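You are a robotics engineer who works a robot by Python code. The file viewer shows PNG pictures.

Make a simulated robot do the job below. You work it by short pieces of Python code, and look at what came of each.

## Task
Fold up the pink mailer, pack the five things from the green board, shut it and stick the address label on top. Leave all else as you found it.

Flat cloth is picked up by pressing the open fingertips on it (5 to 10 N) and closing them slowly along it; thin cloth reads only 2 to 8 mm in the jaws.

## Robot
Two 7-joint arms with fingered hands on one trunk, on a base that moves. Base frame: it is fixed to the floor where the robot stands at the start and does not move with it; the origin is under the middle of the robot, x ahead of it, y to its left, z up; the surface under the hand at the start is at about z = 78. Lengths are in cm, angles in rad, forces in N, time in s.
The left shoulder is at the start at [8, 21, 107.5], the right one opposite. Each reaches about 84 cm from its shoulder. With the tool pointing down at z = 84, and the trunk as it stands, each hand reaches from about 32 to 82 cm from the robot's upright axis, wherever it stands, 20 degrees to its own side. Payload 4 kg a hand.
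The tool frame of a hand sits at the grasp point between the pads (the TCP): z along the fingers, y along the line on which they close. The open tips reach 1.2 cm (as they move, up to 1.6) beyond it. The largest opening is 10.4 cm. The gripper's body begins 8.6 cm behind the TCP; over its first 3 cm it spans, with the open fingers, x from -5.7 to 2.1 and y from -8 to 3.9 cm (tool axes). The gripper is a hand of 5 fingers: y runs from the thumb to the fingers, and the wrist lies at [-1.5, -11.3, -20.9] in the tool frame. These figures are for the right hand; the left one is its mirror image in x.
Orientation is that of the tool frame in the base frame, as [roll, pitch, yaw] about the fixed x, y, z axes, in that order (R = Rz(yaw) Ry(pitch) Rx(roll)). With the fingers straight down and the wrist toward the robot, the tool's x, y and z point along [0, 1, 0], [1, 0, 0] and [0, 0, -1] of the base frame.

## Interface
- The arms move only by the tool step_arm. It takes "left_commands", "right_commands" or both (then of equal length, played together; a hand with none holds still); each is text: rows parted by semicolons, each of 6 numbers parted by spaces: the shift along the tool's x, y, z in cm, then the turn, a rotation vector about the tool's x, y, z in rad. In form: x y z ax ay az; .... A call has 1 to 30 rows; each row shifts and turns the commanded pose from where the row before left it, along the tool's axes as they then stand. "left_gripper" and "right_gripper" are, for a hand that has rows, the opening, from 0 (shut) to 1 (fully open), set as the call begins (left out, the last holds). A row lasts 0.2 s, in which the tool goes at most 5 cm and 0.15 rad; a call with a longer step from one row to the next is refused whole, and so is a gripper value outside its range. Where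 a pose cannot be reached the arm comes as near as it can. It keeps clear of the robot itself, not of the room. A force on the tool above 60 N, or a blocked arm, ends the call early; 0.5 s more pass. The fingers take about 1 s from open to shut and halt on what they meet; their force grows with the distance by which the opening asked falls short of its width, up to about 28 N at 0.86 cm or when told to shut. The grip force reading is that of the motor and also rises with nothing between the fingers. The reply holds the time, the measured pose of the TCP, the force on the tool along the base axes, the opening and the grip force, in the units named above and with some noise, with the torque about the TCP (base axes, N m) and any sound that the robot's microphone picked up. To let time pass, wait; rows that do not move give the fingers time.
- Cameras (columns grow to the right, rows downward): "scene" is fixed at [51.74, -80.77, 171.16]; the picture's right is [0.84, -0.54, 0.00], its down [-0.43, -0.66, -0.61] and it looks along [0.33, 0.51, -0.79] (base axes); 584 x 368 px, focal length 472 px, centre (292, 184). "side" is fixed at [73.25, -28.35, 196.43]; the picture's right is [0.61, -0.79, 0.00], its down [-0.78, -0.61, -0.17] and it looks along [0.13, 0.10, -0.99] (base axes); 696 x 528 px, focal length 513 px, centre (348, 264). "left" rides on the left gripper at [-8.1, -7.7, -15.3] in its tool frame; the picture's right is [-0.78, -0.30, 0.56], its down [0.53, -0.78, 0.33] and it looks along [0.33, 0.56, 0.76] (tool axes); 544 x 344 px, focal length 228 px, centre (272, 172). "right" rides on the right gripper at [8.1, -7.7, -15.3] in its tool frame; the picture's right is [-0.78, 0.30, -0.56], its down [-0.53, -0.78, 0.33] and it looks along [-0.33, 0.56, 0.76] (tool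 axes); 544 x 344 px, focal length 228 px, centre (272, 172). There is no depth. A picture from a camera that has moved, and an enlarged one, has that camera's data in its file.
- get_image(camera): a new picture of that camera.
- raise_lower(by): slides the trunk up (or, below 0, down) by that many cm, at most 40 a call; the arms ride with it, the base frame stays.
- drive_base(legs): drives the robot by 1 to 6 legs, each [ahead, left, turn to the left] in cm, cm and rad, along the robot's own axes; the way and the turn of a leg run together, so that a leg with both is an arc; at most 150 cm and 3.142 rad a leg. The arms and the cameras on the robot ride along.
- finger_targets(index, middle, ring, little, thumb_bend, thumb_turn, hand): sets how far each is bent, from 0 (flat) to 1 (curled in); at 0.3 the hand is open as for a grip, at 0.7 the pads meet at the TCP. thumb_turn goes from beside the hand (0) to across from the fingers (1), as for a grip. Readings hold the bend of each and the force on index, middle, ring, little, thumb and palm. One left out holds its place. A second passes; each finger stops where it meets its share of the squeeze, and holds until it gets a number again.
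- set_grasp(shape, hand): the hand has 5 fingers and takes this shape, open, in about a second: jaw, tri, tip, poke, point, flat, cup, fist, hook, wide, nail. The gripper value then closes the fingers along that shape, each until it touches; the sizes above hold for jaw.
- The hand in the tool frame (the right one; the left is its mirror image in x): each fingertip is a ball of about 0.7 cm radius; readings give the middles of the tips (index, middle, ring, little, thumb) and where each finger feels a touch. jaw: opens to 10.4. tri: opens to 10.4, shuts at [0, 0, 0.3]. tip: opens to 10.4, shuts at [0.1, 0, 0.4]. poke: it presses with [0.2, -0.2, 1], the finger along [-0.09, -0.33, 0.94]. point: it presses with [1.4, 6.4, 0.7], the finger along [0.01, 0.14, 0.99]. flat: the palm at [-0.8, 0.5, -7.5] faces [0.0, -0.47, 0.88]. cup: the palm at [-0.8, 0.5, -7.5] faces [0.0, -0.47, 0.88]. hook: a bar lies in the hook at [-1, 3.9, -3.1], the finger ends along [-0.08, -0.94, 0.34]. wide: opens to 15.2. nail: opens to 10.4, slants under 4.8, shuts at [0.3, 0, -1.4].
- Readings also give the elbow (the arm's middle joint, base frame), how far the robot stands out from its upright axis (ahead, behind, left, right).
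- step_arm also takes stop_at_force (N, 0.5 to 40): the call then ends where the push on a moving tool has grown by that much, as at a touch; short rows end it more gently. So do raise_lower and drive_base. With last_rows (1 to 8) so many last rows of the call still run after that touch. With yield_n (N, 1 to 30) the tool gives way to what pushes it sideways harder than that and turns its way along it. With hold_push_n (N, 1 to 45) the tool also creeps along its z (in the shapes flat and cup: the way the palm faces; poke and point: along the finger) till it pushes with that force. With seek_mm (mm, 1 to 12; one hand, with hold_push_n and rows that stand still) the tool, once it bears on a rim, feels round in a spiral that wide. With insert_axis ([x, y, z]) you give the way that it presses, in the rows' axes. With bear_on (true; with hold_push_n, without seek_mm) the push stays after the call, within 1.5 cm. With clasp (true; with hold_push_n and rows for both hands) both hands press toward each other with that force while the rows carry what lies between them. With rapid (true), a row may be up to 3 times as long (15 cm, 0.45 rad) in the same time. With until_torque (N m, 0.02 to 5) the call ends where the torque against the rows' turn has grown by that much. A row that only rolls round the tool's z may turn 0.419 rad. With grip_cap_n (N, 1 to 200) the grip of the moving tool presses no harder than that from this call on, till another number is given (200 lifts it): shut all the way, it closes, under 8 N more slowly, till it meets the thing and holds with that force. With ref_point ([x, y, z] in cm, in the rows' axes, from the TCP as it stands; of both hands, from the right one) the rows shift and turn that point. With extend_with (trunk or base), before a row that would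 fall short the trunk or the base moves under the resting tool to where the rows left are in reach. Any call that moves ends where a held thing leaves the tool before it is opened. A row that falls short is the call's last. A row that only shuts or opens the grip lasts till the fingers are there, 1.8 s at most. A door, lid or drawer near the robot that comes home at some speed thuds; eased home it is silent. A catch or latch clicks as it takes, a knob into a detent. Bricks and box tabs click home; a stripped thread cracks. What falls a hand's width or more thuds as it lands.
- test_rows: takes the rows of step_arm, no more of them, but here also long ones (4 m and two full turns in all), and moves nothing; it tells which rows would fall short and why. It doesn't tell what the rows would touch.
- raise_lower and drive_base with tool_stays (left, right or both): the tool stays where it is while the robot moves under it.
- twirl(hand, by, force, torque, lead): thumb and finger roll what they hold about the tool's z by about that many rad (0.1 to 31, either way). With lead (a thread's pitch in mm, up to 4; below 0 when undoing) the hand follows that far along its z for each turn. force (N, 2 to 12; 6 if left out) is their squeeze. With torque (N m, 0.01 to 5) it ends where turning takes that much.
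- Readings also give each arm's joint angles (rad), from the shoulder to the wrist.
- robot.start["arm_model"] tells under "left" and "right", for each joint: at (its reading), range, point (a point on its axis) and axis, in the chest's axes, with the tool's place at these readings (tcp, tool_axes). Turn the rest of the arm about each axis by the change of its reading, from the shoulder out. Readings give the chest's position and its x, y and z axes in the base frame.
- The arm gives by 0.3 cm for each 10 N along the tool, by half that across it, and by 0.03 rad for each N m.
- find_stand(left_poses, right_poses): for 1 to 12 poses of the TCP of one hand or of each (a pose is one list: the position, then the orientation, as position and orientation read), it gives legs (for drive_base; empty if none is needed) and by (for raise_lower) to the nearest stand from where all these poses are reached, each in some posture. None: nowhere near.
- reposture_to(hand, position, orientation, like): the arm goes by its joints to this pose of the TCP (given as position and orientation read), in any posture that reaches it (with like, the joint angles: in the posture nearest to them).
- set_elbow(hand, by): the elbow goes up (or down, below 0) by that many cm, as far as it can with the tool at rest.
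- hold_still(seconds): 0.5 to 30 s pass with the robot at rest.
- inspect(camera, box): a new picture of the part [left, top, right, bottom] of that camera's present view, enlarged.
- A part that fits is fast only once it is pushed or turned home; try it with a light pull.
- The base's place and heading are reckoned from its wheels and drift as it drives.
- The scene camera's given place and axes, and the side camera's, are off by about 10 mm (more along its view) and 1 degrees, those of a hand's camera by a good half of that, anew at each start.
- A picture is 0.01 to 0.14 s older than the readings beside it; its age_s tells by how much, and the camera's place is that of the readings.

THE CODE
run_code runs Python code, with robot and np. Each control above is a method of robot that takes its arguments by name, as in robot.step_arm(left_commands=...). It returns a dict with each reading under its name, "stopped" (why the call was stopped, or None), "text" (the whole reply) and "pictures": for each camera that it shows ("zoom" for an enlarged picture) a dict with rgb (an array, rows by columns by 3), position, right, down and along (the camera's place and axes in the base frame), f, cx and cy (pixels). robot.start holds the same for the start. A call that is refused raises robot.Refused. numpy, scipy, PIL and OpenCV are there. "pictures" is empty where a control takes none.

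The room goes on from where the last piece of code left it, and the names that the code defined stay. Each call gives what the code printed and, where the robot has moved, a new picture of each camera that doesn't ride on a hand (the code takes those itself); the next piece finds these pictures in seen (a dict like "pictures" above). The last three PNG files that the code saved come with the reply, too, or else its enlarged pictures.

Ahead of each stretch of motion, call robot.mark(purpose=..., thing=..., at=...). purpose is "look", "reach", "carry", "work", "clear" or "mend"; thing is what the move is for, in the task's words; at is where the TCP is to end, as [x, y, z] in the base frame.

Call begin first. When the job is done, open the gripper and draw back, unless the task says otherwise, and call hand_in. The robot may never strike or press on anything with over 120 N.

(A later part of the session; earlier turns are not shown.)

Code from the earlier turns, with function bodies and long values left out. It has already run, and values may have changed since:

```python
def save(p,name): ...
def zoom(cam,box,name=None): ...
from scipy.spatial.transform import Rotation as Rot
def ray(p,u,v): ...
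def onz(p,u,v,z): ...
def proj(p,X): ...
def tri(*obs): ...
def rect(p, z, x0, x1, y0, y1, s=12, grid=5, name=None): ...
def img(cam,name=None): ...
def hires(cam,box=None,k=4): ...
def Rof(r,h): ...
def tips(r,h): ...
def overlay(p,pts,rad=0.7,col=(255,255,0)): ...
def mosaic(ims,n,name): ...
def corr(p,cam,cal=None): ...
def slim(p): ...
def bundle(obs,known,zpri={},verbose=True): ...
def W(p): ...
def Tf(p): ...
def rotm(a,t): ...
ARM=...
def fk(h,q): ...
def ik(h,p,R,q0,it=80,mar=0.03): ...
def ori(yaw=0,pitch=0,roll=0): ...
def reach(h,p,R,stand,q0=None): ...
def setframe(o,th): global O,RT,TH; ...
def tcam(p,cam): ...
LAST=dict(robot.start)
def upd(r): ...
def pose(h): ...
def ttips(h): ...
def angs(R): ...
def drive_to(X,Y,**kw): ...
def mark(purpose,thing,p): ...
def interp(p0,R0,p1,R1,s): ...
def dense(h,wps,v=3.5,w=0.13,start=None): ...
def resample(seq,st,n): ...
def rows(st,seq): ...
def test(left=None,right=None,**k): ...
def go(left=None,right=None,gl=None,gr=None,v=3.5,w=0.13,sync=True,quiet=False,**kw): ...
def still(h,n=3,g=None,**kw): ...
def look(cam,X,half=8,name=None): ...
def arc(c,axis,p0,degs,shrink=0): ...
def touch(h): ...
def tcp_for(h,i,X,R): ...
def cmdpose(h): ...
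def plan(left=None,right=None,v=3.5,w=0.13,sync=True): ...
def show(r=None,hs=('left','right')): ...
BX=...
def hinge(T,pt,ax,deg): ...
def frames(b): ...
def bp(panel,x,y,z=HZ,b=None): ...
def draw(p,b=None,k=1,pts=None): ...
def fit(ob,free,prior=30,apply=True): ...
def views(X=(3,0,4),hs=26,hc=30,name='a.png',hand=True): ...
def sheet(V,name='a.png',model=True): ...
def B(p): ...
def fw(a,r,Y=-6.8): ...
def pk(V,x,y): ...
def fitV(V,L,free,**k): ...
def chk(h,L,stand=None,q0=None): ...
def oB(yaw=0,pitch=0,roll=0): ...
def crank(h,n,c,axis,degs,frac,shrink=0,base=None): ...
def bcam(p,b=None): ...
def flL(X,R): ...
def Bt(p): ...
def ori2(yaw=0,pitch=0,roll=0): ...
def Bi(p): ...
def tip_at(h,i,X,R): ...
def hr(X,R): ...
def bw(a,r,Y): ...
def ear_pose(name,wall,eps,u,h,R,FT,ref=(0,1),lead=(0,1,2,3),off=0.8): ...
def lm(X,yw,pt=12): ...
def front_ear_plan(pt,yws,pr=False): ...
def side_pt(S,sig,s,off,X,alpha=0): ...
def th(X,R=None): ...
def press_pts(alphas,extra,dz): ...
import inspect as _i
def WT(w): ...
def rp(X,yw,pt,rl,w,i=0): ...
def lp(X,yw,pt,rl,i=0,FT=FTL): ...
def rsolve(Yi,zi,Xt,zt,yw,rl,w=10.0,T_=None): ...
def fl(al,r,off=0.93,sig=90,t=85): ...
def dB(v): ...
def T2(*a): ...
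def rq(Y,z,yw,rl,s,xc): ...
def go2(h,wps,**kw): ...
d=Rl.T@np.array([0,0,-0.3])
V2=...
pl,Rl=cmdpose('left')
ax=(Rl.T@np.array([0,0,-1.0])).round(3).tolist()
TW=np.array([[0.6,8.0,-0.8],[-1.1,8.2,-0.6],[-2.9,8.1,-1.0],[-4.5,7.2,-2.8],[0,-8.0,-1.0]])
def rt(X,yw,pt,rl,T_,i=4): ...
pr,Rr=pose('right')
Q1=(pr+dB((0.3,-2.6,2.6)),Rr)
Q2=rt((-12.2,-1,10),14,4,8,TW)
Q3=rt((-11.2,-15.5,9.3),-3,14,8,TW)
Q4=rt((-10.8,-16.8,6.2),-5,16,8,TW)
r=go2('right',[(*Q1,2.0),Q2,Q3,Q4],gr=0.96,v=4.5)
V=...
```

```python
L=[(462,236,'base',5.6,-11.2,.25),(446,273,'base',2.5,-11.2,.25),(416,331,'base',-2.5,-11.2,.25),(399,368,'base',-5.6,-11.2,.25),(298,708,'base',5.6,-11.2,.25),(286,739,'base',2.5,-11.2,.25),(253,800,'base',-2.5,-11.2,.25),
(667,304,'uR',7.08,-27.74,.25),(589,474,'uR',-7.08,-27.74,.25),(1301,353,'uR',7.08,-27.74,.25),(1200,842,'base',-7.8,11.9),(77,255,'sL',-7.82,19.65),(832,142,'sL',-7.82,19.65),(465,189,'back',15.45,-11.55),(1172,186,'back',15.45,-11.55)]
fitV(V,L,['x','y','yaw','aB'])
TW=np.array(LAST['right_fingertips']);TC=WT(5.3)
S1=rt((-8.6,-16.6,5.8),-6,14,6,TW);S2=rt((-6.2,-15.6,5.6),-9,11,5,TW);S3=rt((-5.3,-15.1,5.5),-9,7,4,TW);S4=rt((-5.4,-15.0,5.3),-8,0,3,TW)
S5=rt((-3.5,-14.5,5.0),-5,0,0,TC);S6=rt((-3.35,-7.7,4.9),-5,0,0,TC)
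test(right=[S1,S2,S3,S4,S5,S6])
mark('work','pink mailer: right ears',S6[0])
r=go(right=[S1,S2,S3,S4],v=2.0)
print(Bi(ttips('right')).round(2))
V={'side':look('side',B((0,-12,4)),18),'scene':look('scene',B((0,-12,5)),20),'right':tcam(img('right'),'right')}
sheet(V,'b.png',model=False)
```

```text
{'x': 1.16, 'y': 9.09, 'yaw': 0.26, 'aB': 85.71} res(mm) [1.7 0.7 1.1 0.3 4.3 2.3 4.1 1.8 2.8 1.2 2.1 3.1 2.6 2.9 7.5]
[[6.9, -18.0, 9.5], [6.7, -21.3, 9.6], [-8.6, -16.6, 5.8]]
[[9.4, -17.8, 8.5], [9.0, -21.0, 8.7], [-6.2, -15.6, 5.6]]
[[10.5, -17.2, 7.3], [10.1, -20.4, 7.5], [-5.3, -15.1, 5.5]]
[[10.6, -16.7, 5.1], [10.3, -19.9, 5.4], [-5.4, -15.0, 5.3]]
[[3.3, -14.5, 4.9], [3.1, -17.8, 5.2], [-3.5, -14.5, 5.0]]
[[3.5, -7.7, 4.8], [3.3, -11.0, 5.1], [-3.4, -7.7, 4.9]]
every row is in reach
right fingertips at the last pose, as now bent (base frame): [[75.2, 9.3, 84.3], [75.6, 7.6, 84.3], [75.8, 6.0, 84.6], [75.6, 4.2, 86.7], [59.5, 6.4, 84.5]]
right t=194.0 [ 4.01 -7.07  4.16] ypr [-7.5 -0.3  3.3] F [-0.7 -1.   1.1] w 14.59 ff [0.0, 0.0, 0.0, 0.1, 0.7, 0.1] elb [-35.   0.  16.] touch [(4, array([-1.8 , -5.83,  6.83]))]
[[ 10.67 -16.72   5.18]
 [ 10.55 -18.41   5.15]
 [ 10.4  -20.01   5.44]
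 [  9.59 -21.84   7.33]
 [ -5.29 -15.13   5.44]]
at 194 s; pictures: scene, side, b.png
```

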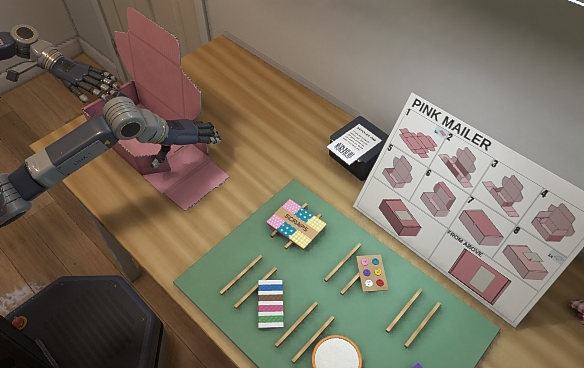

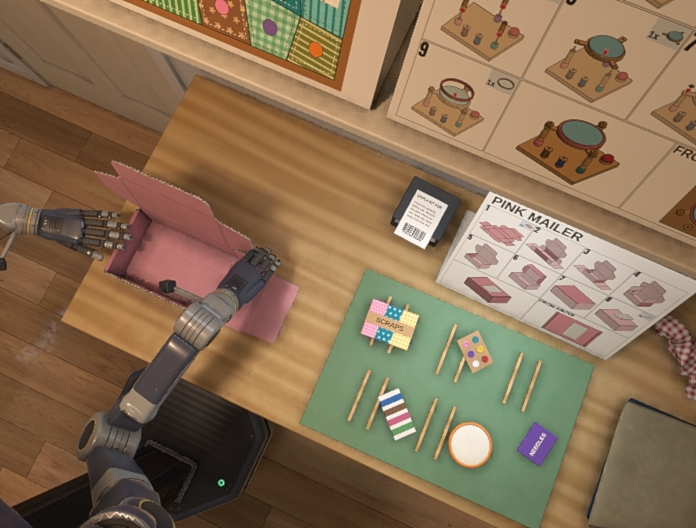

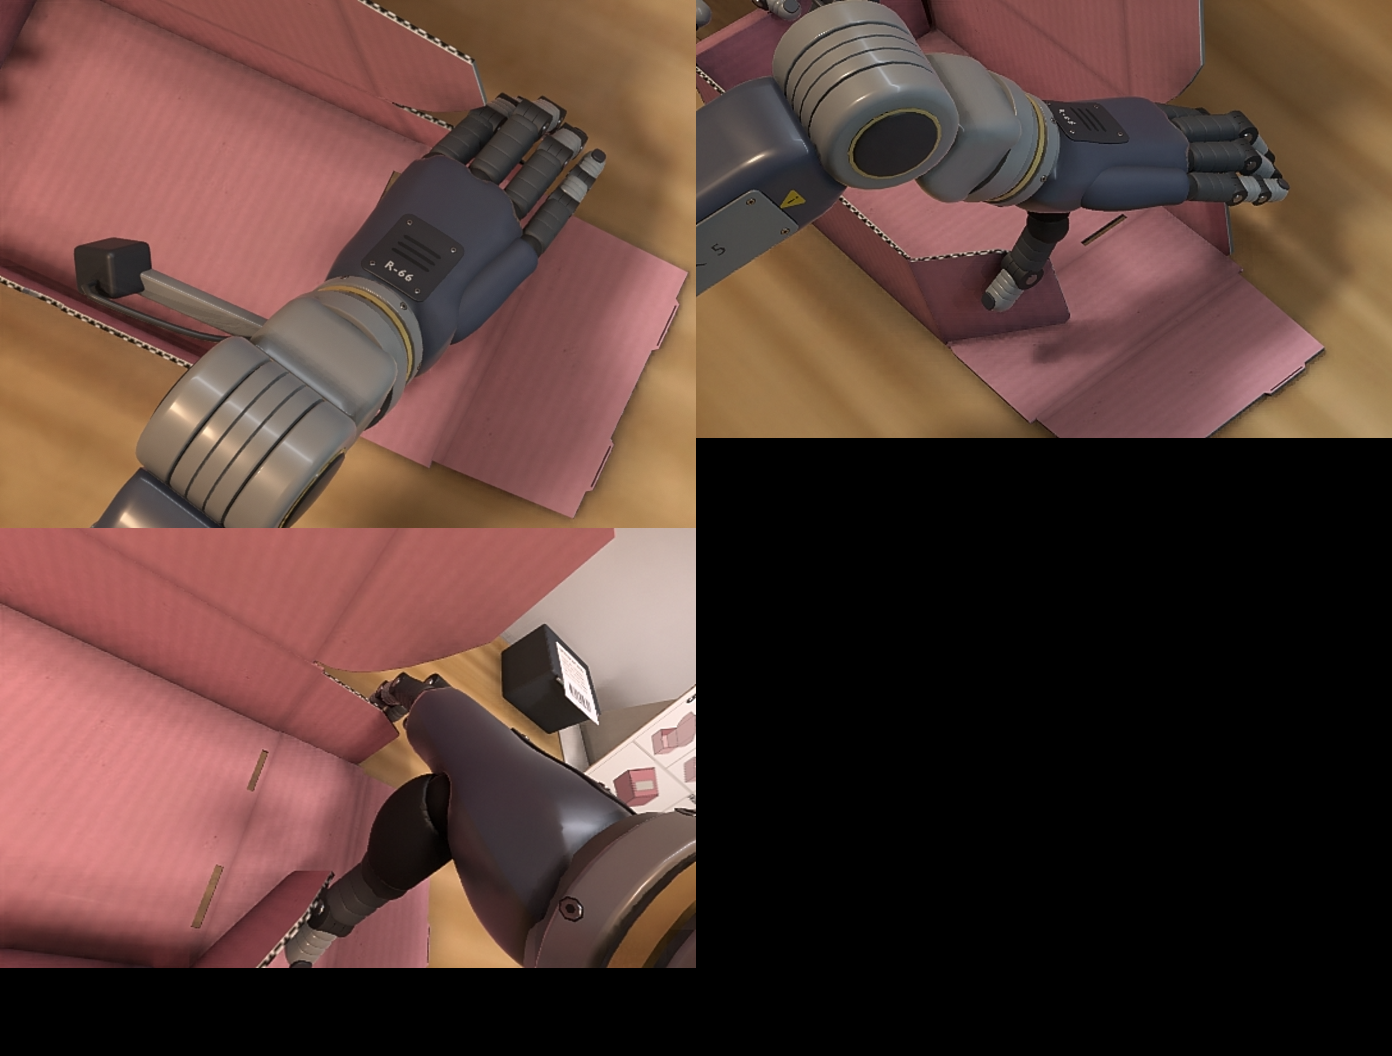

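```python
S5=rt((-3.6,-14.2,5.0),-5,0,0,TC);S5b=rt((-3.5,-13.4,4.9),-5,0,0,TC)
r=go2('right',[(*S5,2.2),(*S5b,0.45),(*S6,1.5)],gr=0.35)
show(hs=['left'])
print(Bi(ttips('right')).round(2))
BX.update(eFR=135,eBR=135)
V={'side':look('side',B((0,-8,4)),18),'scene':look('scene',B((0,-8,5)),20),'right':tcam(img('right'),'right')}
sheet(V,'b.png',model=True)
```

```text
[[3.2, -14.2, 4.9], [3.0, -17.5, 5.2], [-3.6, -14.2, 5.0]]
[[3.3, -13.4, 4.8], [3.1, -16.7, 5.1], [-3.5, -13.4, 4.9]]
STOPPED: stopped in row 8 (right hand): the held thing left the tool; the commanded pose is now the measured one
  > stopped in row 8 (right hand): the held thing left the tool; the commanded pose is now the measured one
right t=196.5 [1.21 1.39 5.04] ypr [-5.1  0.  -0.2] F [-0.8 -0.1  0. ] w 5.55 ff [0.9, 0.0, 0.0, 0.0, 0.0, 0.0] elb [-39.   2.  17.] touch [(0, array([6.57, 2.11, 6.26]))]
right t=197.3 [1.18 1.07 5.25] ypr [-5.1  0.  -0.2] F [-0.1 -0.8  0. ] w 5.36 ff [0.6, 0.0, 0.0, 0.0, 0.1, 0.0] elb [-39.   2.  17.] touch [(0, array([6.18, 1.86, 7.45]))]
left t=197.3 [-0.67 27.44  1.7 ] ypr [-74.5  25.5   3.4] F [ 0.6 -1.1 25.8] w 9.62 ff [8.8, 0.3, 17.5, 0.0, 0.1, 0.0] elb [-35.  49.  22.] touch [(0, array([-0.14, 20.76,  7.89])), (2, array([ 4.35, 20.89,  7.97]))]
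[[  3.5   -7.73   4.84]
 [  3.33  -9.48   4.85]
 [  3.11 -11.04   5.23]
 [  3.17 -12.63   6.42]
 [ -3.41  -7.68   4.93]]
at 197 s; pictures: scene, side, b.png
```

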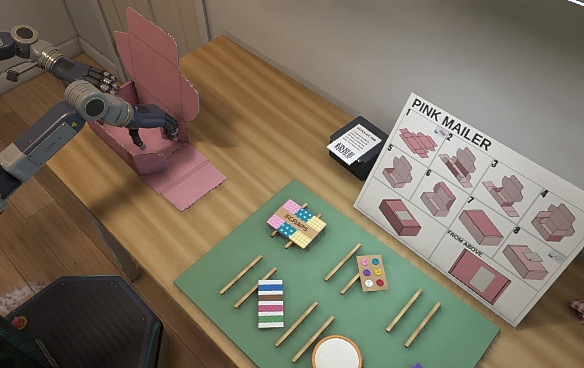

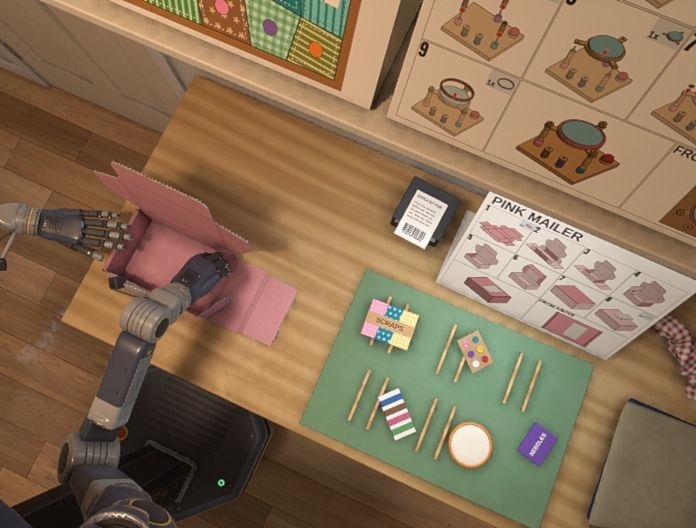

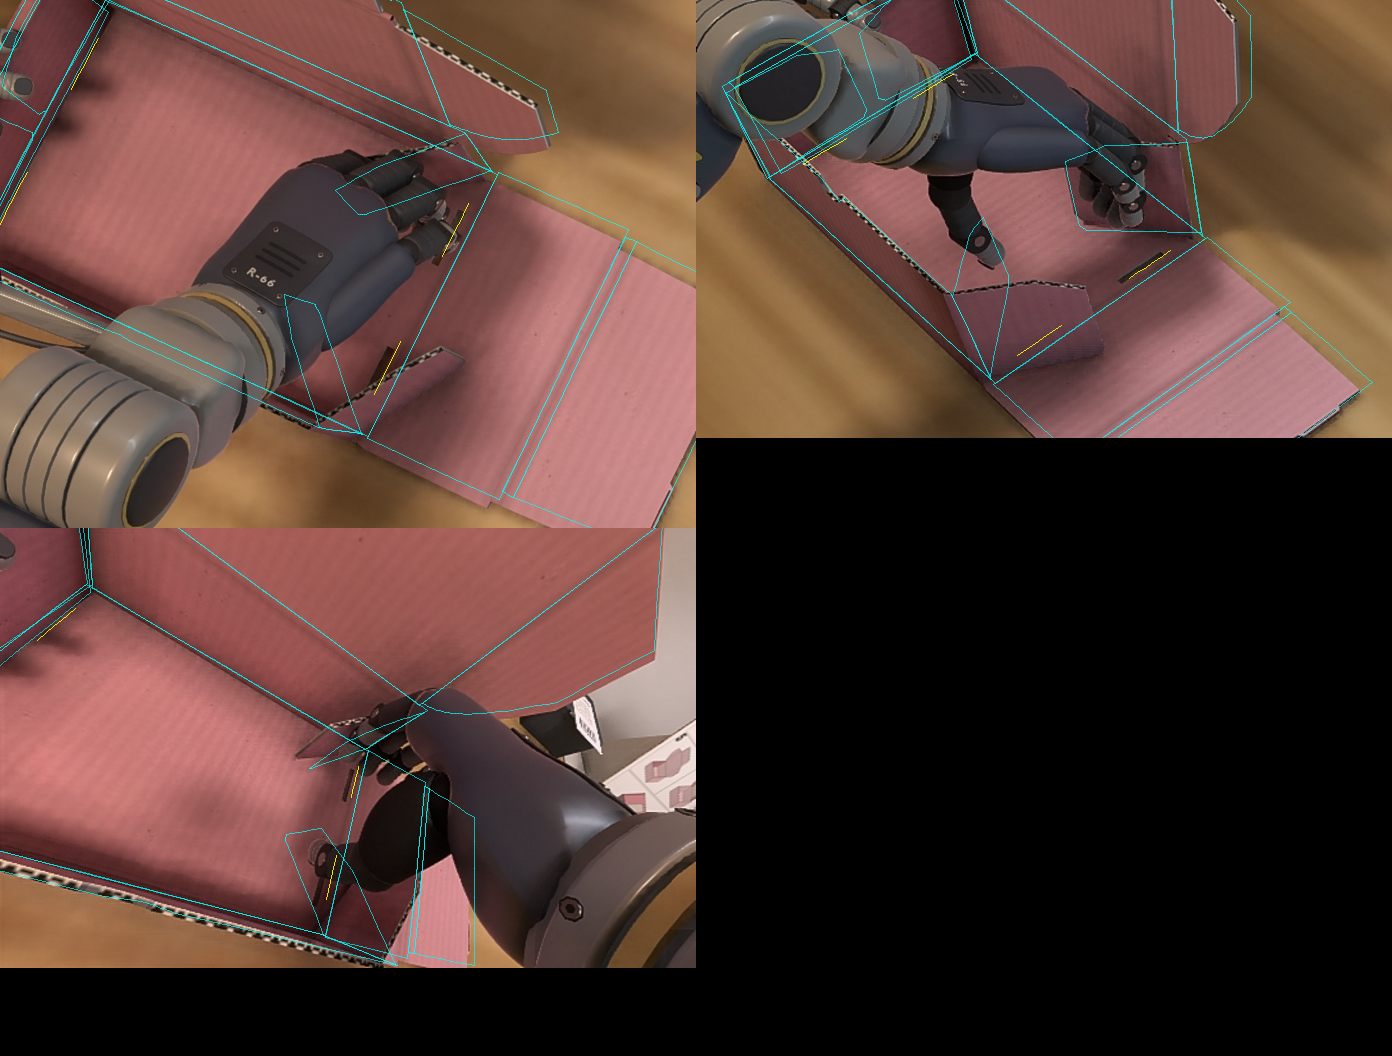

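```python
BX.update(eFR=68,eBR=140)
L=[(460,212,'base',5.6,-11.2,.25),(437,264,'base',2.5,-11.2,.25),(390,347,'base',-2.5,-11.2,.25),(1120,280,'base',2.5,-11.2,.25),(346,800,'base',2.5,-11.2,.25),(489,508,'sR',-7.82,-19.65,.25),(619,238,'sR',7.82,-19.65,.25),(1359,390,'uR',7.08,-27.74,.25),
(308,428,'front',-15.35,-11.55),(944,293,'front',-15.35,-11.55),(441,348,'eFR',-14.85,-16.3),(463,357,'eFR',-13.55,-18.8),(1053,284,'eFR',-14.85,-16.3),(1086,288,'eFR',-13.55,-18.8),(1102,352,'eFR',-8.2,-18.75),(459,140,'back',15.45,-11.55),(296,757,'eBR',8.2,-18.75),(92,590,'base',7.6,11.1)]
L2=[l for l in L if l[:2] not in((441,348),(463,357))]+[(441,348,'eFR',-13.55,-18.8)]
fitV(V,L2,['x','y','yaw','aF','aB','eFR','eBR'])
sheet(V,'b.png',model=True)
print(Bi(bp('eFR',-8.1,-18.7)),Bi(bp('eFR',-14.85,-16.3)),Bi(bp('eFR',-13.55,-18.8)));print(Bi(ttips('right')).round(2))
```

```text
{'x': 0.77, 'y': 9.42, 'yaw': -0.5, 'aF': 90.71, 'aB': 85.4, 'eFR': 59.64, 'eBR': 145.68} res(mm) [ 0.5  2.1  0.5  0.8  1.4  1.7  0.5  2.   0.7  0.4 10.   0.5  1.4  1.3  1.9  2.1  0.7]
[ -1.53 -15.16   0.47] [ -3.51 -13.95   7.25] [ -1.37 -15.21   5.92]
[[  4.    -8.     4.84]
 [  3.85  -9.76   4.85]
 [  3.65 -11.32   5.23]
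 [  3.73 -12.91   6.42]
 [ -2.92  -8.05   4.93]]
at 197 s; pictures: b.png
```

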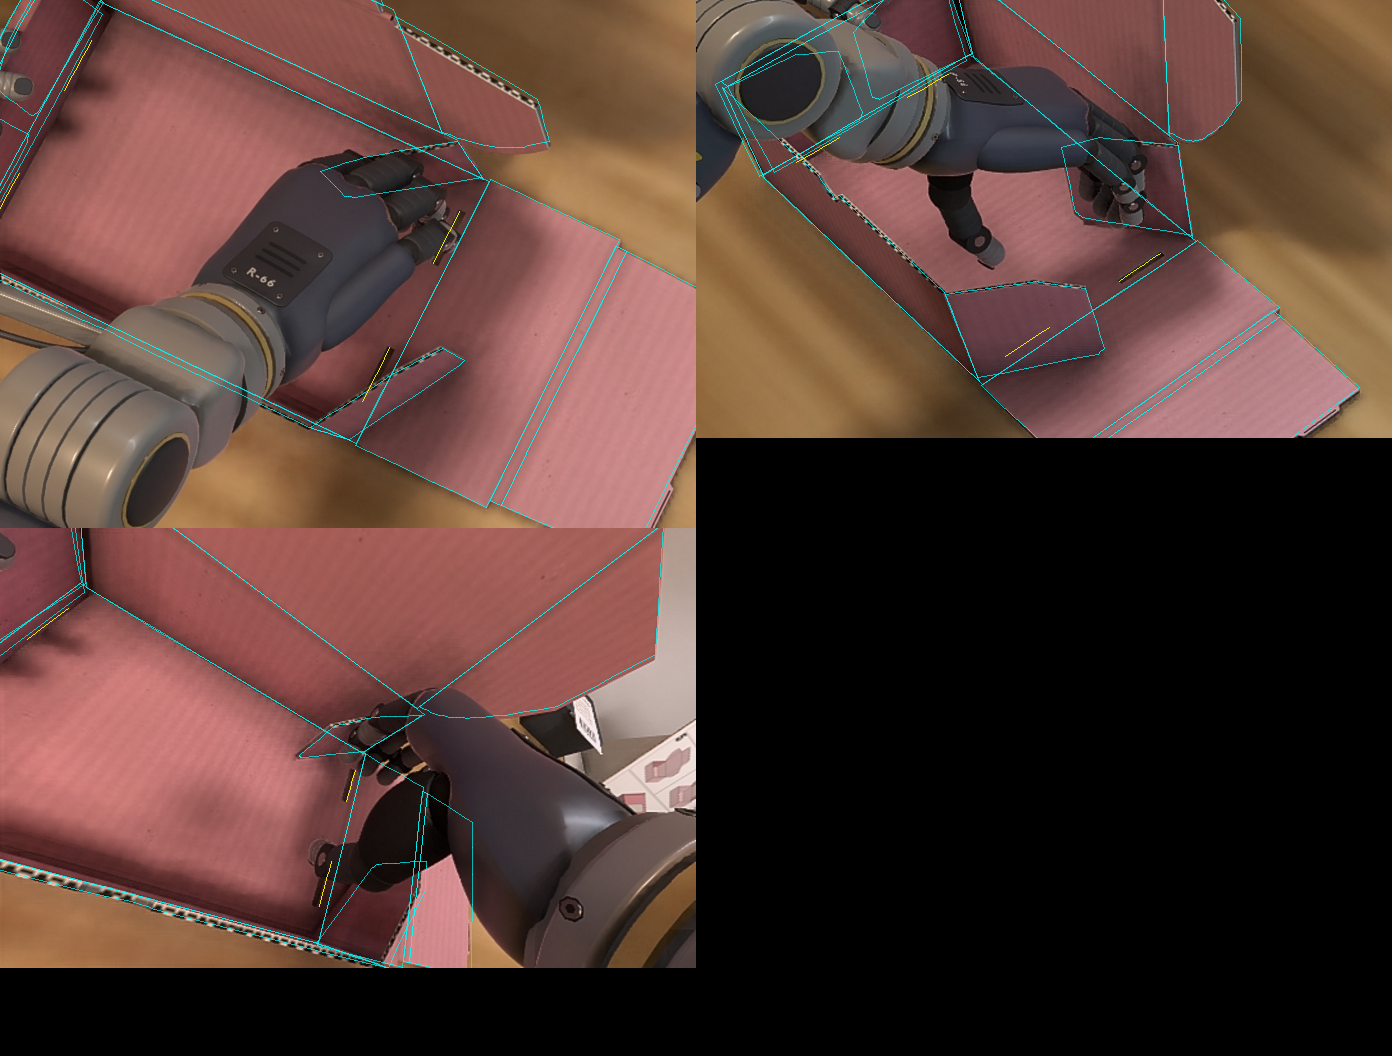

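```python
T1=WT(1.2)
E1=rt((-1.6,-11.5,8.6),-3,0,0,T1);E2=rt((-4.0,-15.6,9.0),0,0,0,T1);E3=rt((-5.4,-16.6,6.0),2,0,0,T1);E4=rt((-4.9,-14.0,5.0),0,0,0,T1);E5=rt((-4.4,-11,5.0),-3,0,0,T1);E6=rt((-4.6,-8.4,5.0),-5,0,0,T1)
test(right=[E1,E2,E3,E4,E5,E6])
mark('mend','pink mailer: front right ear',E6[0])
r=go2('right',[E1,E2,E3,(*E4,2),(*E5,1.7),(*E6,1.3)],gr=0.08,v=3)
print(Bi(ttips('right')).round(2))
BX.update(eFR=150,eBR=76)
V={'side':look('side',B((0,-8,4)),18),'scene':look('scene',B((0,-8,5)),20),'right':tcam(img('right'),'right')}
sheet(V,'b.png',model=True)
```

```text
[[1.1, -11.0, 8.5], [1.1, -14.4, 8.9], [-1.6, -11.5, 8.6]]
[[-1.3, -15.0, 8.9], [-1.2, -18.3, 9.3], [-4.0, -15.6, 9.0]]
[[-2.7, -15.9, 5.9], [-2.5, -19.2, 6.3], [-5.4, -16.6, 6.0]]
[[-2.2, -13.4, 4.9], [-2.1, -16.7, 5.3], [-4.9, -14.0, 5.0]]
[[-1.7, -10.5, 4.9], [-1.7, -13.9, 5.3], [-4.4, -11.0, 5.0]]
[[-1.9, -8.0, 4.9], [-2.0, -11.3, 5.3], [-4.6, -8.4, 5.0]]
every row is in reach
right fingertips at the last pose, as now bent (base frame): [[67.1, 7.4, 82.9], [67.4, 5.7, 82.9], [67.6, 4.1, 83.3], [68.0, 2.6, 84.5], [60.5, 5.9, 83.0]]
right t=200.2 [-2.62  0.94  5.27] ypr [-5.1  0.   0.2] F [ 1.2 -0.7  0.2] w 1.24 ff [0.0, 0.0, 0.0, 0.0, 1.1, 0.1] elb [-42.   1.  17.] touch [(4, array([-5.91,  1.7 ,  7.41]))]
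[[ -1.8   -8.     4.86]
 [ -2.2   -9.69   4.86]
 [ -2.14 -11.36   5.27]
 [ -2.   -12.92   6.43]
 [ -4.61  -8.39   4.98]]
at 200 s; pictures: scene, side, b.png
```

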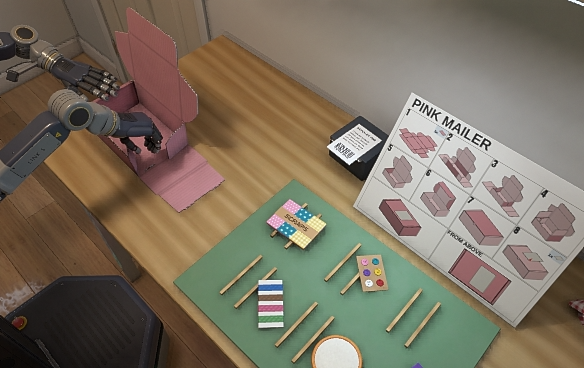

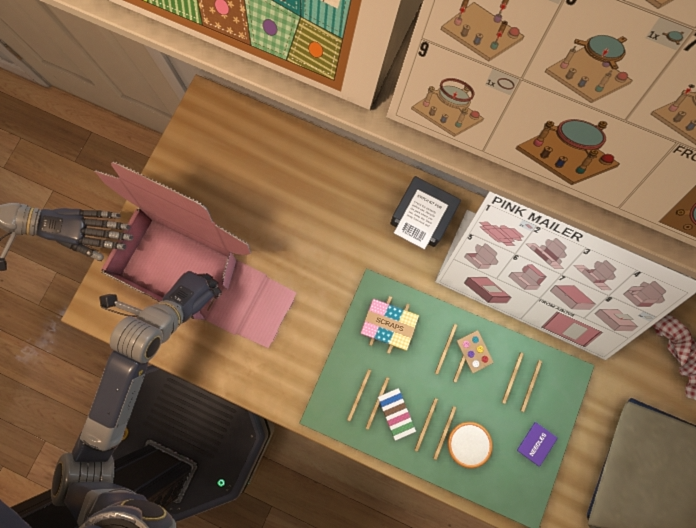

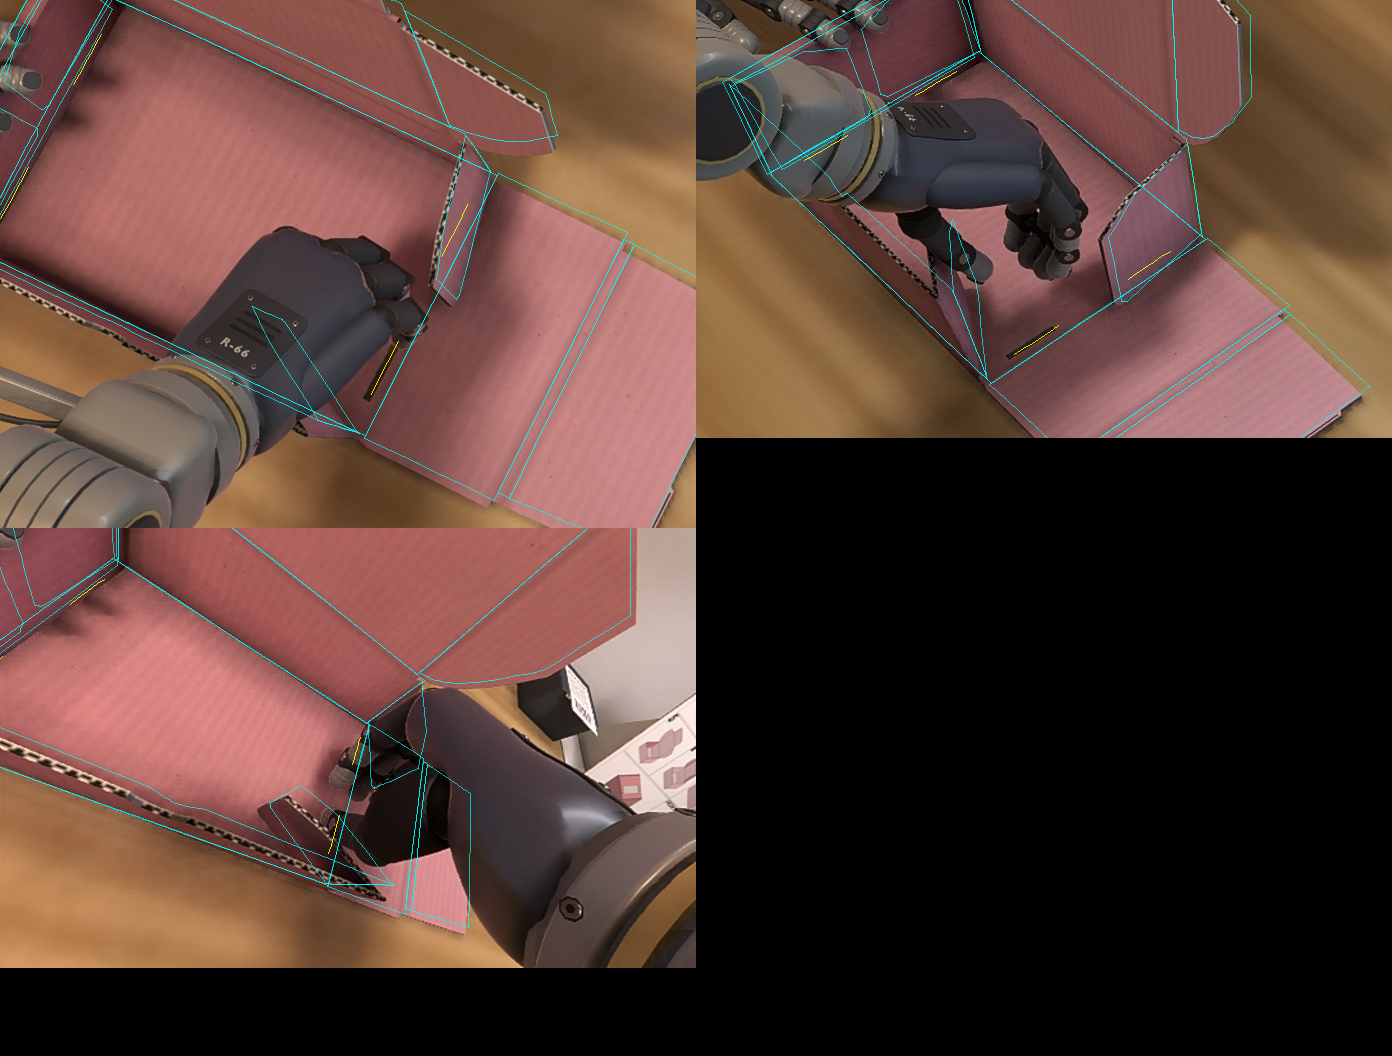

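```python
L=[(367,400,'base',-5.6,-11.2,.25),(1009,357,'base',-5.6,-11.2,.25),(489,506,'sR',-7.82,-19.65,.25),(624,240,'sR',7.82,-19.65,.25),(1361,396,'uR',7.08,-27.74,.25),(462,934,'uR',-7.08,-27.74,.25),
(296,433,'front',-15.35,-11.55),(934,296,'front',-15.35,-11.55),(463,143,'back',15.45,-11.55),(1183,148,'back',15.45,-11.55),(432,285,'eBR',13.55,-18.8),(1100,238,'eBR',13.55,-18.8),(1116,303,'eBR',8.2,-18.75),(259,808,'eFR',-8.2,-18.75),(120,565,'base',7.6,11.1)]
fitV(V,L,['x','y','yaw','aF','aB','eFR','eBR'])
TWO=np.array([[0.6,8.15,-1.25],[-1.1,8.3,-1.3],[-2.7,8.35,-1.7],[-4.5,7.7,-3.7],[0,-8.4,-1.45]])
print(Bi(ttips('left')).round(2),[None if t is None else Bi(t).round(2) for t in touch('left')])
G1=rt((-3.2,-13.0,9.8),3,0,0,T1)
def rtw(X,yw,pt,rl=0,T_=TWO,i=1): return rt(X,yw,pt,rl,T_,i)
G2=rtw((2.5,-19.5,13),40,0);G3=rtw((0.3,-28.5,11),72,-3);G4=rtw((-0.3,-29.6,5),85,-6);G5=rtw((-0.3,-29.0,1.6),88,-6);G6=rtw((-0.3,-23.6,1.3),88,-6)
test(right=[G1,G2,G3,G4,G5,G6])
chk('right',[('G5',*G5),('G6',*G6)],q0=np.array([-0.063, 0.534, -0.284, 1.318, 0.778, -1.627, -1.223]))
```

```text
{'x': 0.72, 'y': 9.57, 'yaw': -1.7, 'aF': 86.01, 'aB': 85.73, 'eFR': 154.33, 'eBR': 76.73} res(mm) [2.2 1.3 2.2 0.4 2.7 5.2 3.9 0.8 1.7 2.9 1.2 1.  1.  1.5 4.5]
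[[-0.93 10.25  7.97]
 [ 1.49  9.81  8.14]
 [ 3.38 11.35  8.33]
 [ 4.54 14.61  8.51]
 [-5.03 13.51  8.16]] [array([-1.24, 11.23,  8.06]), None, array([ 3.31, 11.55,  8.  ]), None, None]
[[-0.5, -12.3, 9.7], [-0.3, -15.6, 10.1], [-3.2, -13.0, 9.8]]
[[1.3, -18.3, 13.0], [3.6, -20.7, 13.4], [-11.0, -29.4, 13.2]]
[[-1.4, -28.1, 11.0], [1.8, -28.9, 11.4], [-5.9, -44.0, 12.0]]
[[-2.0, -29.6, 5.0], [1.3, -29.6, 5.4], [-2.8, -46.0, 6.9]]
[[-2.0, -29.1, 1.6], [1.3, -29.0, 2.0], [-2.0, -45.5, 3.5]]
[[-2.0, -23.7, 1.3], [1.3, -23.6, 1.7], [-2.0, -40.1, 3.2]]
right hand would fall short: row 3, 4, 5, 6, 7, 8 (row 3: joint 1 at its end (1 is at the shoulder); short by 6.0 cm and 0.332 rad; another posture of the arm reaches the last pose; with extend_with the robot looks for a place from which the rows are in reach)
right fingertips at the last pose, as now bent (base frame): [[68.9, -14.9, 78.3], [70.6, -14.7, 78.3], [72.2, -14.3, 78.7], [73.7, -13.8, 79.9], [70.0, -17.5, 78.7]]
right G5 err 0.0 margin 0.58 elb [-31. -42.  24.] wr [ -1. -37.  23.] [ 1.19  1.02 -1.48  1.32  1.56 -1.43 -1.44]
right G6 err 0.0 margin 0.65 elb [-29. -41.  23.] wr [ -1. -31.  23.] [ 1.13  1.   -1.52  1.4   1.52 -1.36 -1.3 ]
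at 200 s; pictures: scene, side
```

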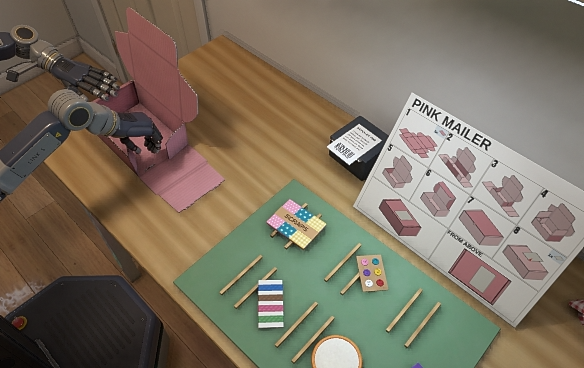

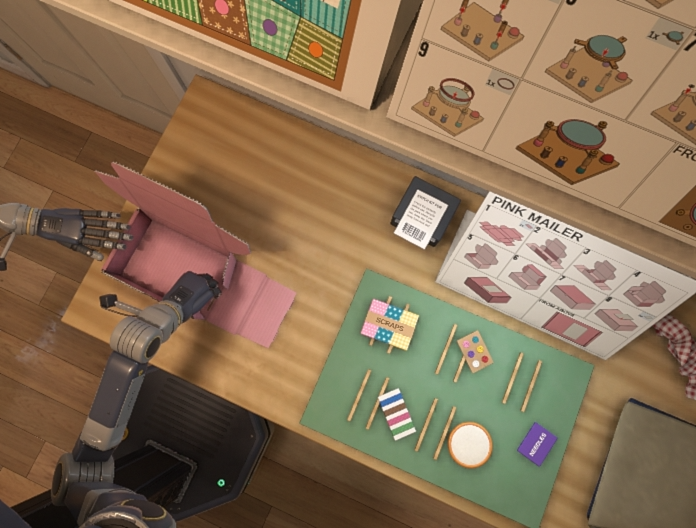

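```python
print(LAST['right_joint angles'],ARM['right']['rng'].round(2).tolist())
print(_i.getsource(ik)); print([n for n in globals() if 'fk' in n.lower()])
def tdense(h,wps,**k):
    Rw,n=plan(**{h:wps},**k);print('rows',n)
    r=robot.test_rows(**{h+'_commands':'; '.join(Rw[h][:30])});print(r['text'].split('\n')[0])
tdense('right',[G1,G2,G3,G4,G5,G6],v=4.5,w=0.14)
G2b=rtw((4,-22,13),15,5);G3b=rtw((2,-29,12),45,5)
tdense('right',[G1,G2b,G3b,G4,G5,G6],v=4.5,w=0.14)
```

```text
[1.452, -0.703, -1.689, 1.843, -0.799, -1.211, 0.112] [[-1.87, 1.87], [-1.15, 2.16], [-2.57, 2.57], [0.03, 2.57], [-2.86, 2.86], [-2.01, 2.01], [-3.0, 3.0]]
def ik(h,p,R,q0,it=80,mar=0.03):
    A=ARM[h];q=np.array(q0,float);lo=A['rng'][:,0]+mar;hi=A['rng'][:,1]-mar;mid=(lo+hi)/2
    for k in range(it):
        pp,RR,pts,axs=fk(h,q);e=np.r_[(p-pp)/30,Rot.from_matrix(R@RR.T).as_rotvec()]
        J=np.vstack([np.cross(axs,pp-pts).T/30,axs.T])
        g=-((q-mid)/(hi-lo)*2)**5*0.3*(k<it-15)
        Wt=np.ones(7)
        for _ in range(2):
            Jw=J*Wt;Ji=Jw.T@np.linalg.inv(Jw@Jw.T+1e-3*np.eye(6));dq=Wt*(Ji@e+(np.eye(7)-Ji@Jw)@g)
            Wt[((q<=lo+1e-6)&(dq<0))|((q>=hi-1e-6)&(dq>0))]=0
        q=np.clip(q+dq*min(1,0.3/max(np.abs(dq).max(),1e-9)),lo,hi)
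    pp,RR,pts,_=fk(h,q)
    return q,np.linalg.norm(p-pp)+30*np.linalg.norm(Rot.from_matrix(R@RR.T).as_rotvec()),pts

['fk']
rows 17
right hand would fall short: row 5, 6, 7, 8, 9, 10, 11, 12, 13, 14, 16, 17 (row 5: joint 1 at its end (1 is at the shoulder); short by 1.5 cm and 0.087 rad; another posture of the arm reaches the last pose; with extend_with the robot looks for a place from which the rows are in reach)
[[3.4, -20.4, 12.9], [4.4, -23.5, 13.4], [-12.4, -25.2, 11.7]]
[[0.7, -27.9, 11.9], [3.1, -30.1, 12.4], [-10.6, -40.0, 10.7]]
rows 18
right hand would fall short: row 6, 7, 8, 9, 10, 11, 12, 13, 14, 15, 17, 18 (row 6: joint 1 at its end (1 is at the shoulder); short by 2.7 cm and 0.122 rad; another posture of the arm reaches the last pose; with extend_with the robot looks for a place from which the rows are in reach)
at 200 s; pictures: scene, side
```

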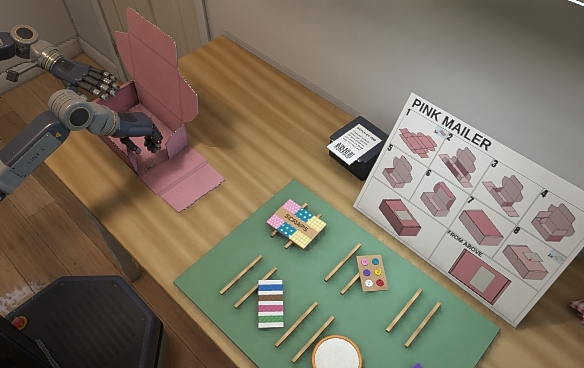

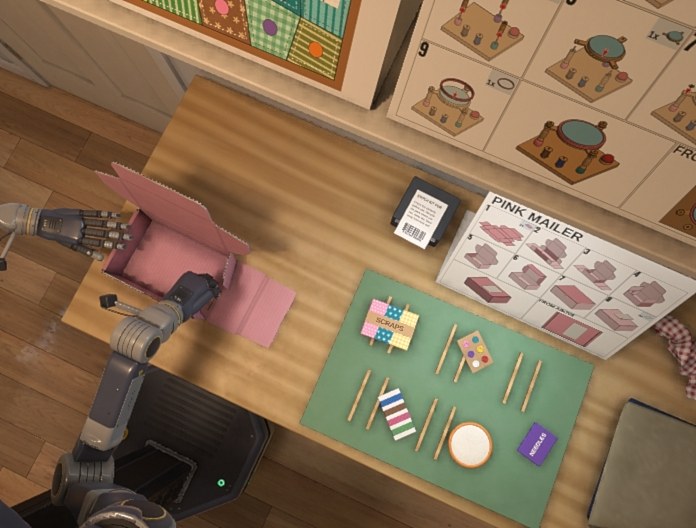

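```python
def ikmin(h,p,R,q0):
    "IK without null-space drift"
    A=ARM[h];q=np.array(q0,float);c=Tf(LAST['chest position']);lo=A['rng'][:,0]+0.05;hi=A['rng'][:,1]-0.05
    for k in range(100):
        pp,RR,pts,axs=fk(h,q);e=np.r_[(p-c-pp)/30,Rot.from_matrix(R@RR.T).as_rotvec()];J=np.vstack([np.cross(axs,pp-pts).T/30,axs.T])
        dq=J.T@np.linalg.solve(J@J.T+1e-3*np.eye(6),e);q=np.clip(q+dq*min(1,0.3/max(np.abs(dq).max(),1e-9)),lo,hi)
    return q,np.linalg.norm(e)
c=Tf(LAST['chest position'])
G1=rt((-3.4,-14.0,11.5),3,0,0,T1)
qa,e=ikmin('right',*G1,LAST['right_joint angles']);print(qa.round(2),e)
G3=rtw((0,-28.5,12),75,-3)
for q0 in([-0.063,0.534,-0.284,1.318,0.778,-1.627,-1.223],[0.6,0.7,-0.9,1.4,1.2,-1.45,-1.2]):
    qb,e=ikmin('right',*G3,q0);print(qb.round(2),e)
    for t in np.linspace(0,1,7):
        pp,RR,pts,_=fk('right',qa+(qb-qa)*t);print(' ',Bi(pp+c).round(1),angs(RR).round(),'elb',(pts[3]+c).round())
```

```text
[[-0.7, -13.3, 11.4], [-0.5, -16.6, 11.8], [-3.4, -14.0, 11.5]]
[ 1.71 -0.78 -1.82  2.01 -0.68 -1.43 -0.29] 1.0376989233572929e-15
[[-1.7, -28.2, 12.0], [1.6, -28.8, 12.4], [-5.4, -44.3, 13.0]]
[ 0.99  0.69 -0.67  1.59  1.13 -1.96 -1.16] 2.4689892686935508e-05
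  [ -2.  -13.9  11.8] [ 1. -0. -0.] elb [-37.   3.  18.]
  [ -7.2 -14.6   2.6] [ 17. -12.  -0.] elb [-40.  -3.  14.]
  [-11.3 -18.8  -3.3] [ 30. -20.   3.] elb [-41.  -9.  11.]
  [-12.8 -24.7  -5.3] [ 41. -23.   8.] elb [-41. -16.  10.]
  [-11.4 -30.4  -3.4] [ 51. -20.  10.] elb [-38. -23.  10.]
  [ -7.7 -34.6   2.2] [ 61. -12.   8.] elb [-34. -29.  12.]
  [ -3.2 -36.3  11.1] [73. -3. -0.] elb [-30. -33.  15.]
[ 1.08  0.75 -0.82  1.59  1.22 -1.88 -1.12] 1.654675057079301e-16
  [ -2.  -13.9  11.8] [ 1. -0. -0.] elb [-37.   3.  18.]
  [ -6.5 -14.4   3. ] [ 17. -10.  -0.] elb [-40.  -3.  13.]
  [-10.2 -18.3  -2.8] [ 30. -17.   3.] elb [-41. -10.  11.]
  [-11.7 -24.   -4.9] [ 42. -20.   7.] elb [-40. -17.   9.]
  [-10.6 -29.9  -3.2] [ 52. -18.   9.] elb [-38. -24.  10.]
  [ -7.3 -34.3   2.2] [ 61. -11.   7.] elb [-35. -31.  13.]
  [ -3.2 -36.3  11.1] [73. -3.  0.] elb [-30. -36.  17.]
at 200 s; pictures: none, as the robot has not moved
```

```python
import io,contextlib
def q_(f,*a,**k):
    with contextlib.redirect_stdout(io.StringIO()): return f(*a,**k)
def tq(h,wps,**k):
    Rw,n=plan(**{h:wps},**k)
    if n>30:
        Rw,n=plan(**{h:wps},v=9,w=0.28)
    r=robot.test_rows(**{h+'_commands':'; '.join(Rw[h][:30])});return n,r['text'].split('\n')[0][:170]
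def TB(X,yw,pt,rl=0): return (B(X),ori2(BX['yaw']+yw,pt,rl))
G1=TB((-2.5,-12.5,10),3,5)
for nm,mid in{'a':[TB((-4,-22,12),15,30),TB((-3,-32,11),50,25),TB((-1.5,-37,8),78,5)],
 'b':[TB((-4,-20,12),25,20,15),TB((-3,-31,11),55,15,15),TB((-1.5,-37,8),80,0,5)],
 'c':[TB((-5,-22,12),10,45),TB((-4,-32,11),45,40),TB((-1.5,-37,8),78,15)],
 'd':[TB((-3,-22,12),20,10,30),TB((-3,-32,11),50,10,25),TB((-1.5,-37,8),78,0,10)],
 'e':[TB((-3,-22,12),30,15,-15),TB((-3,-32,11),55,15,-15),TB((-1.5,-37,8),78,0,-5)]}.items():
    print(nm,tq('right',[G1]+mid+[G5,G6],v=4.5,w=0.14))
```

```text
a (20, 'every row is in reach')
b (19, 'every row is in reach')
c (24, 'right hand would fall short: row 12, 13, 14, 15, 16, 17, 18, 19 (row 12: joint 3, 7 at its end (1 is at the shoulder); short by 0.6 cm and 0.035 rad; another posture of t')
d (20, 'right hand would fall short: row 5, 6, 7, 8, 9, 10, 11, 12, 13, 14, 15, 16, 20 (row 5: joint 1 at its end (1 is at the shoulder); short by 0.7 cm and 0.035 rad; another p')
e (19, 'every row is in reach')
at 200 s; pictures: scene, side
```

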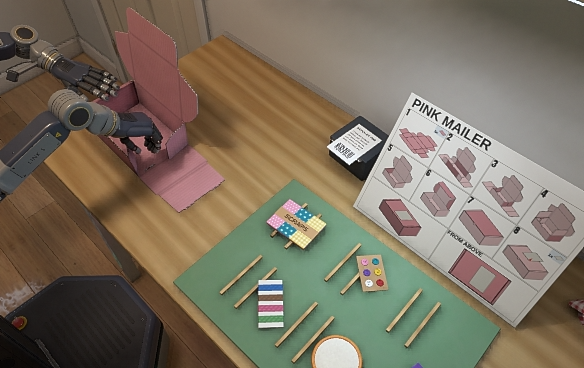

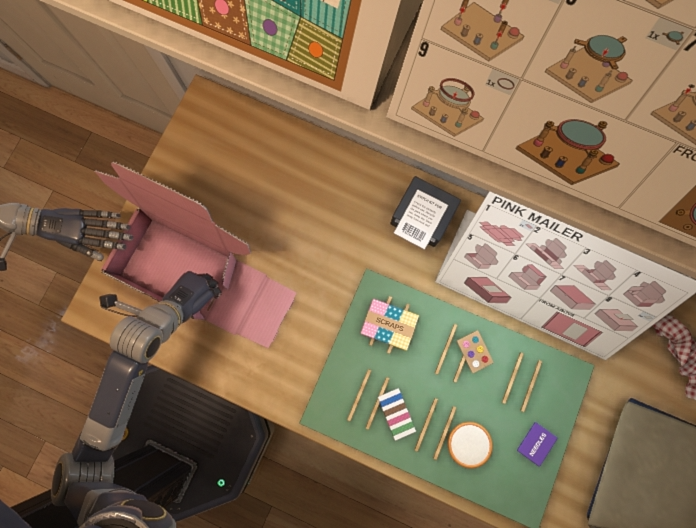

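```python
G5=q_(rtw,(-0.3,-29.6,1.8),88,-6)
mark('reach','pink mailer: right side flap',G5[0])
r=go2('right',[(*G1,3),TB((-4,-20,12),25,20,15)],v=4.5,w=0.14,quiet=True);show(r,['right'])
sq=dense('right',[TB((-3,-31,12),55,15,15),TB((-1.5,-38,9),80,0,5),(*G5,3)],v=4,w=0.14,start=cmdpose('right'))
pl,Rl=cmdpose('left');n=len(sq)
sl=[(pl+dB((0,1.5,0.05))*(i+1)/n,Rl) for i in range(n)]
r=go(left=sl,right=sq,v=5,w=0.15,gr=1.0)
print(LAST['right_fingertips'],LAST['right_joint angles']);print(Bi(ttips('right')).round(2))
BX.update(eFR=80)
V={'side':look('side',B((0,-10,4)),28),'scene':look('scene',B((0,-10,5)),30),'right':tcam(img('right'),'right'),'left':tcam(img('left'),'left')}
sheet(V,'b.png',model=True);sheet(V,'a.png',model=False)
```

```text
right t=202.2 [ -3.69 -10.39  12.2 ] ypr [18.  19.1 15.8] F [ 0.2  0.6 -0.1] w 1.32 ff [0.1, 0.0, 0.1, 0.0, 0.0, 0.0] elb [-39. -10.  11.] touch None
left t=206.4 [-0.69 28.75  1.57] ypr [-74.8  25.7   3.9] F [-1.4  1.4 25.3] w 0.0 ff [5.2, 0.5, 20.0, 0.0, 0.0, 0.0] elb [-35.  49.  22.] touch [(0, array([-0.29, 22.12,  7.91])), (2, array([ 4.24, 22.06,  7.88]))]
right t=206.4 [ -2.13 -28.14   1.21] ypr [86.1 -5.7  0.2] F [ 0.6 -0.   0.6] w 15.13 ff [0.1, 0.0, 0.0, 0.1, 0.0, 0.1] elb [-31. -40.  21.] touch None
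[[0.6, 8.34, -1.36], [-1.06, 8.21, -1.46], [-2.66, 8.34, -1.69], [-4.68, 7.75, -3.79], [0.04, -8.38, -1.55]] [1.162, 0.913, -1.312, 1.314, 1.415, -1.553, -1.456]
[[ -2.01 -29.33   1.74]
 [ -0.36 -29.51   1.84]
 [  1.25 -29.42   2.05]
 [  3.26 -29.87   4.2 ]
 [ -2.08 -45.95   3.59]]
at 206 s; pictures: scene, side, b.png, a.png
```

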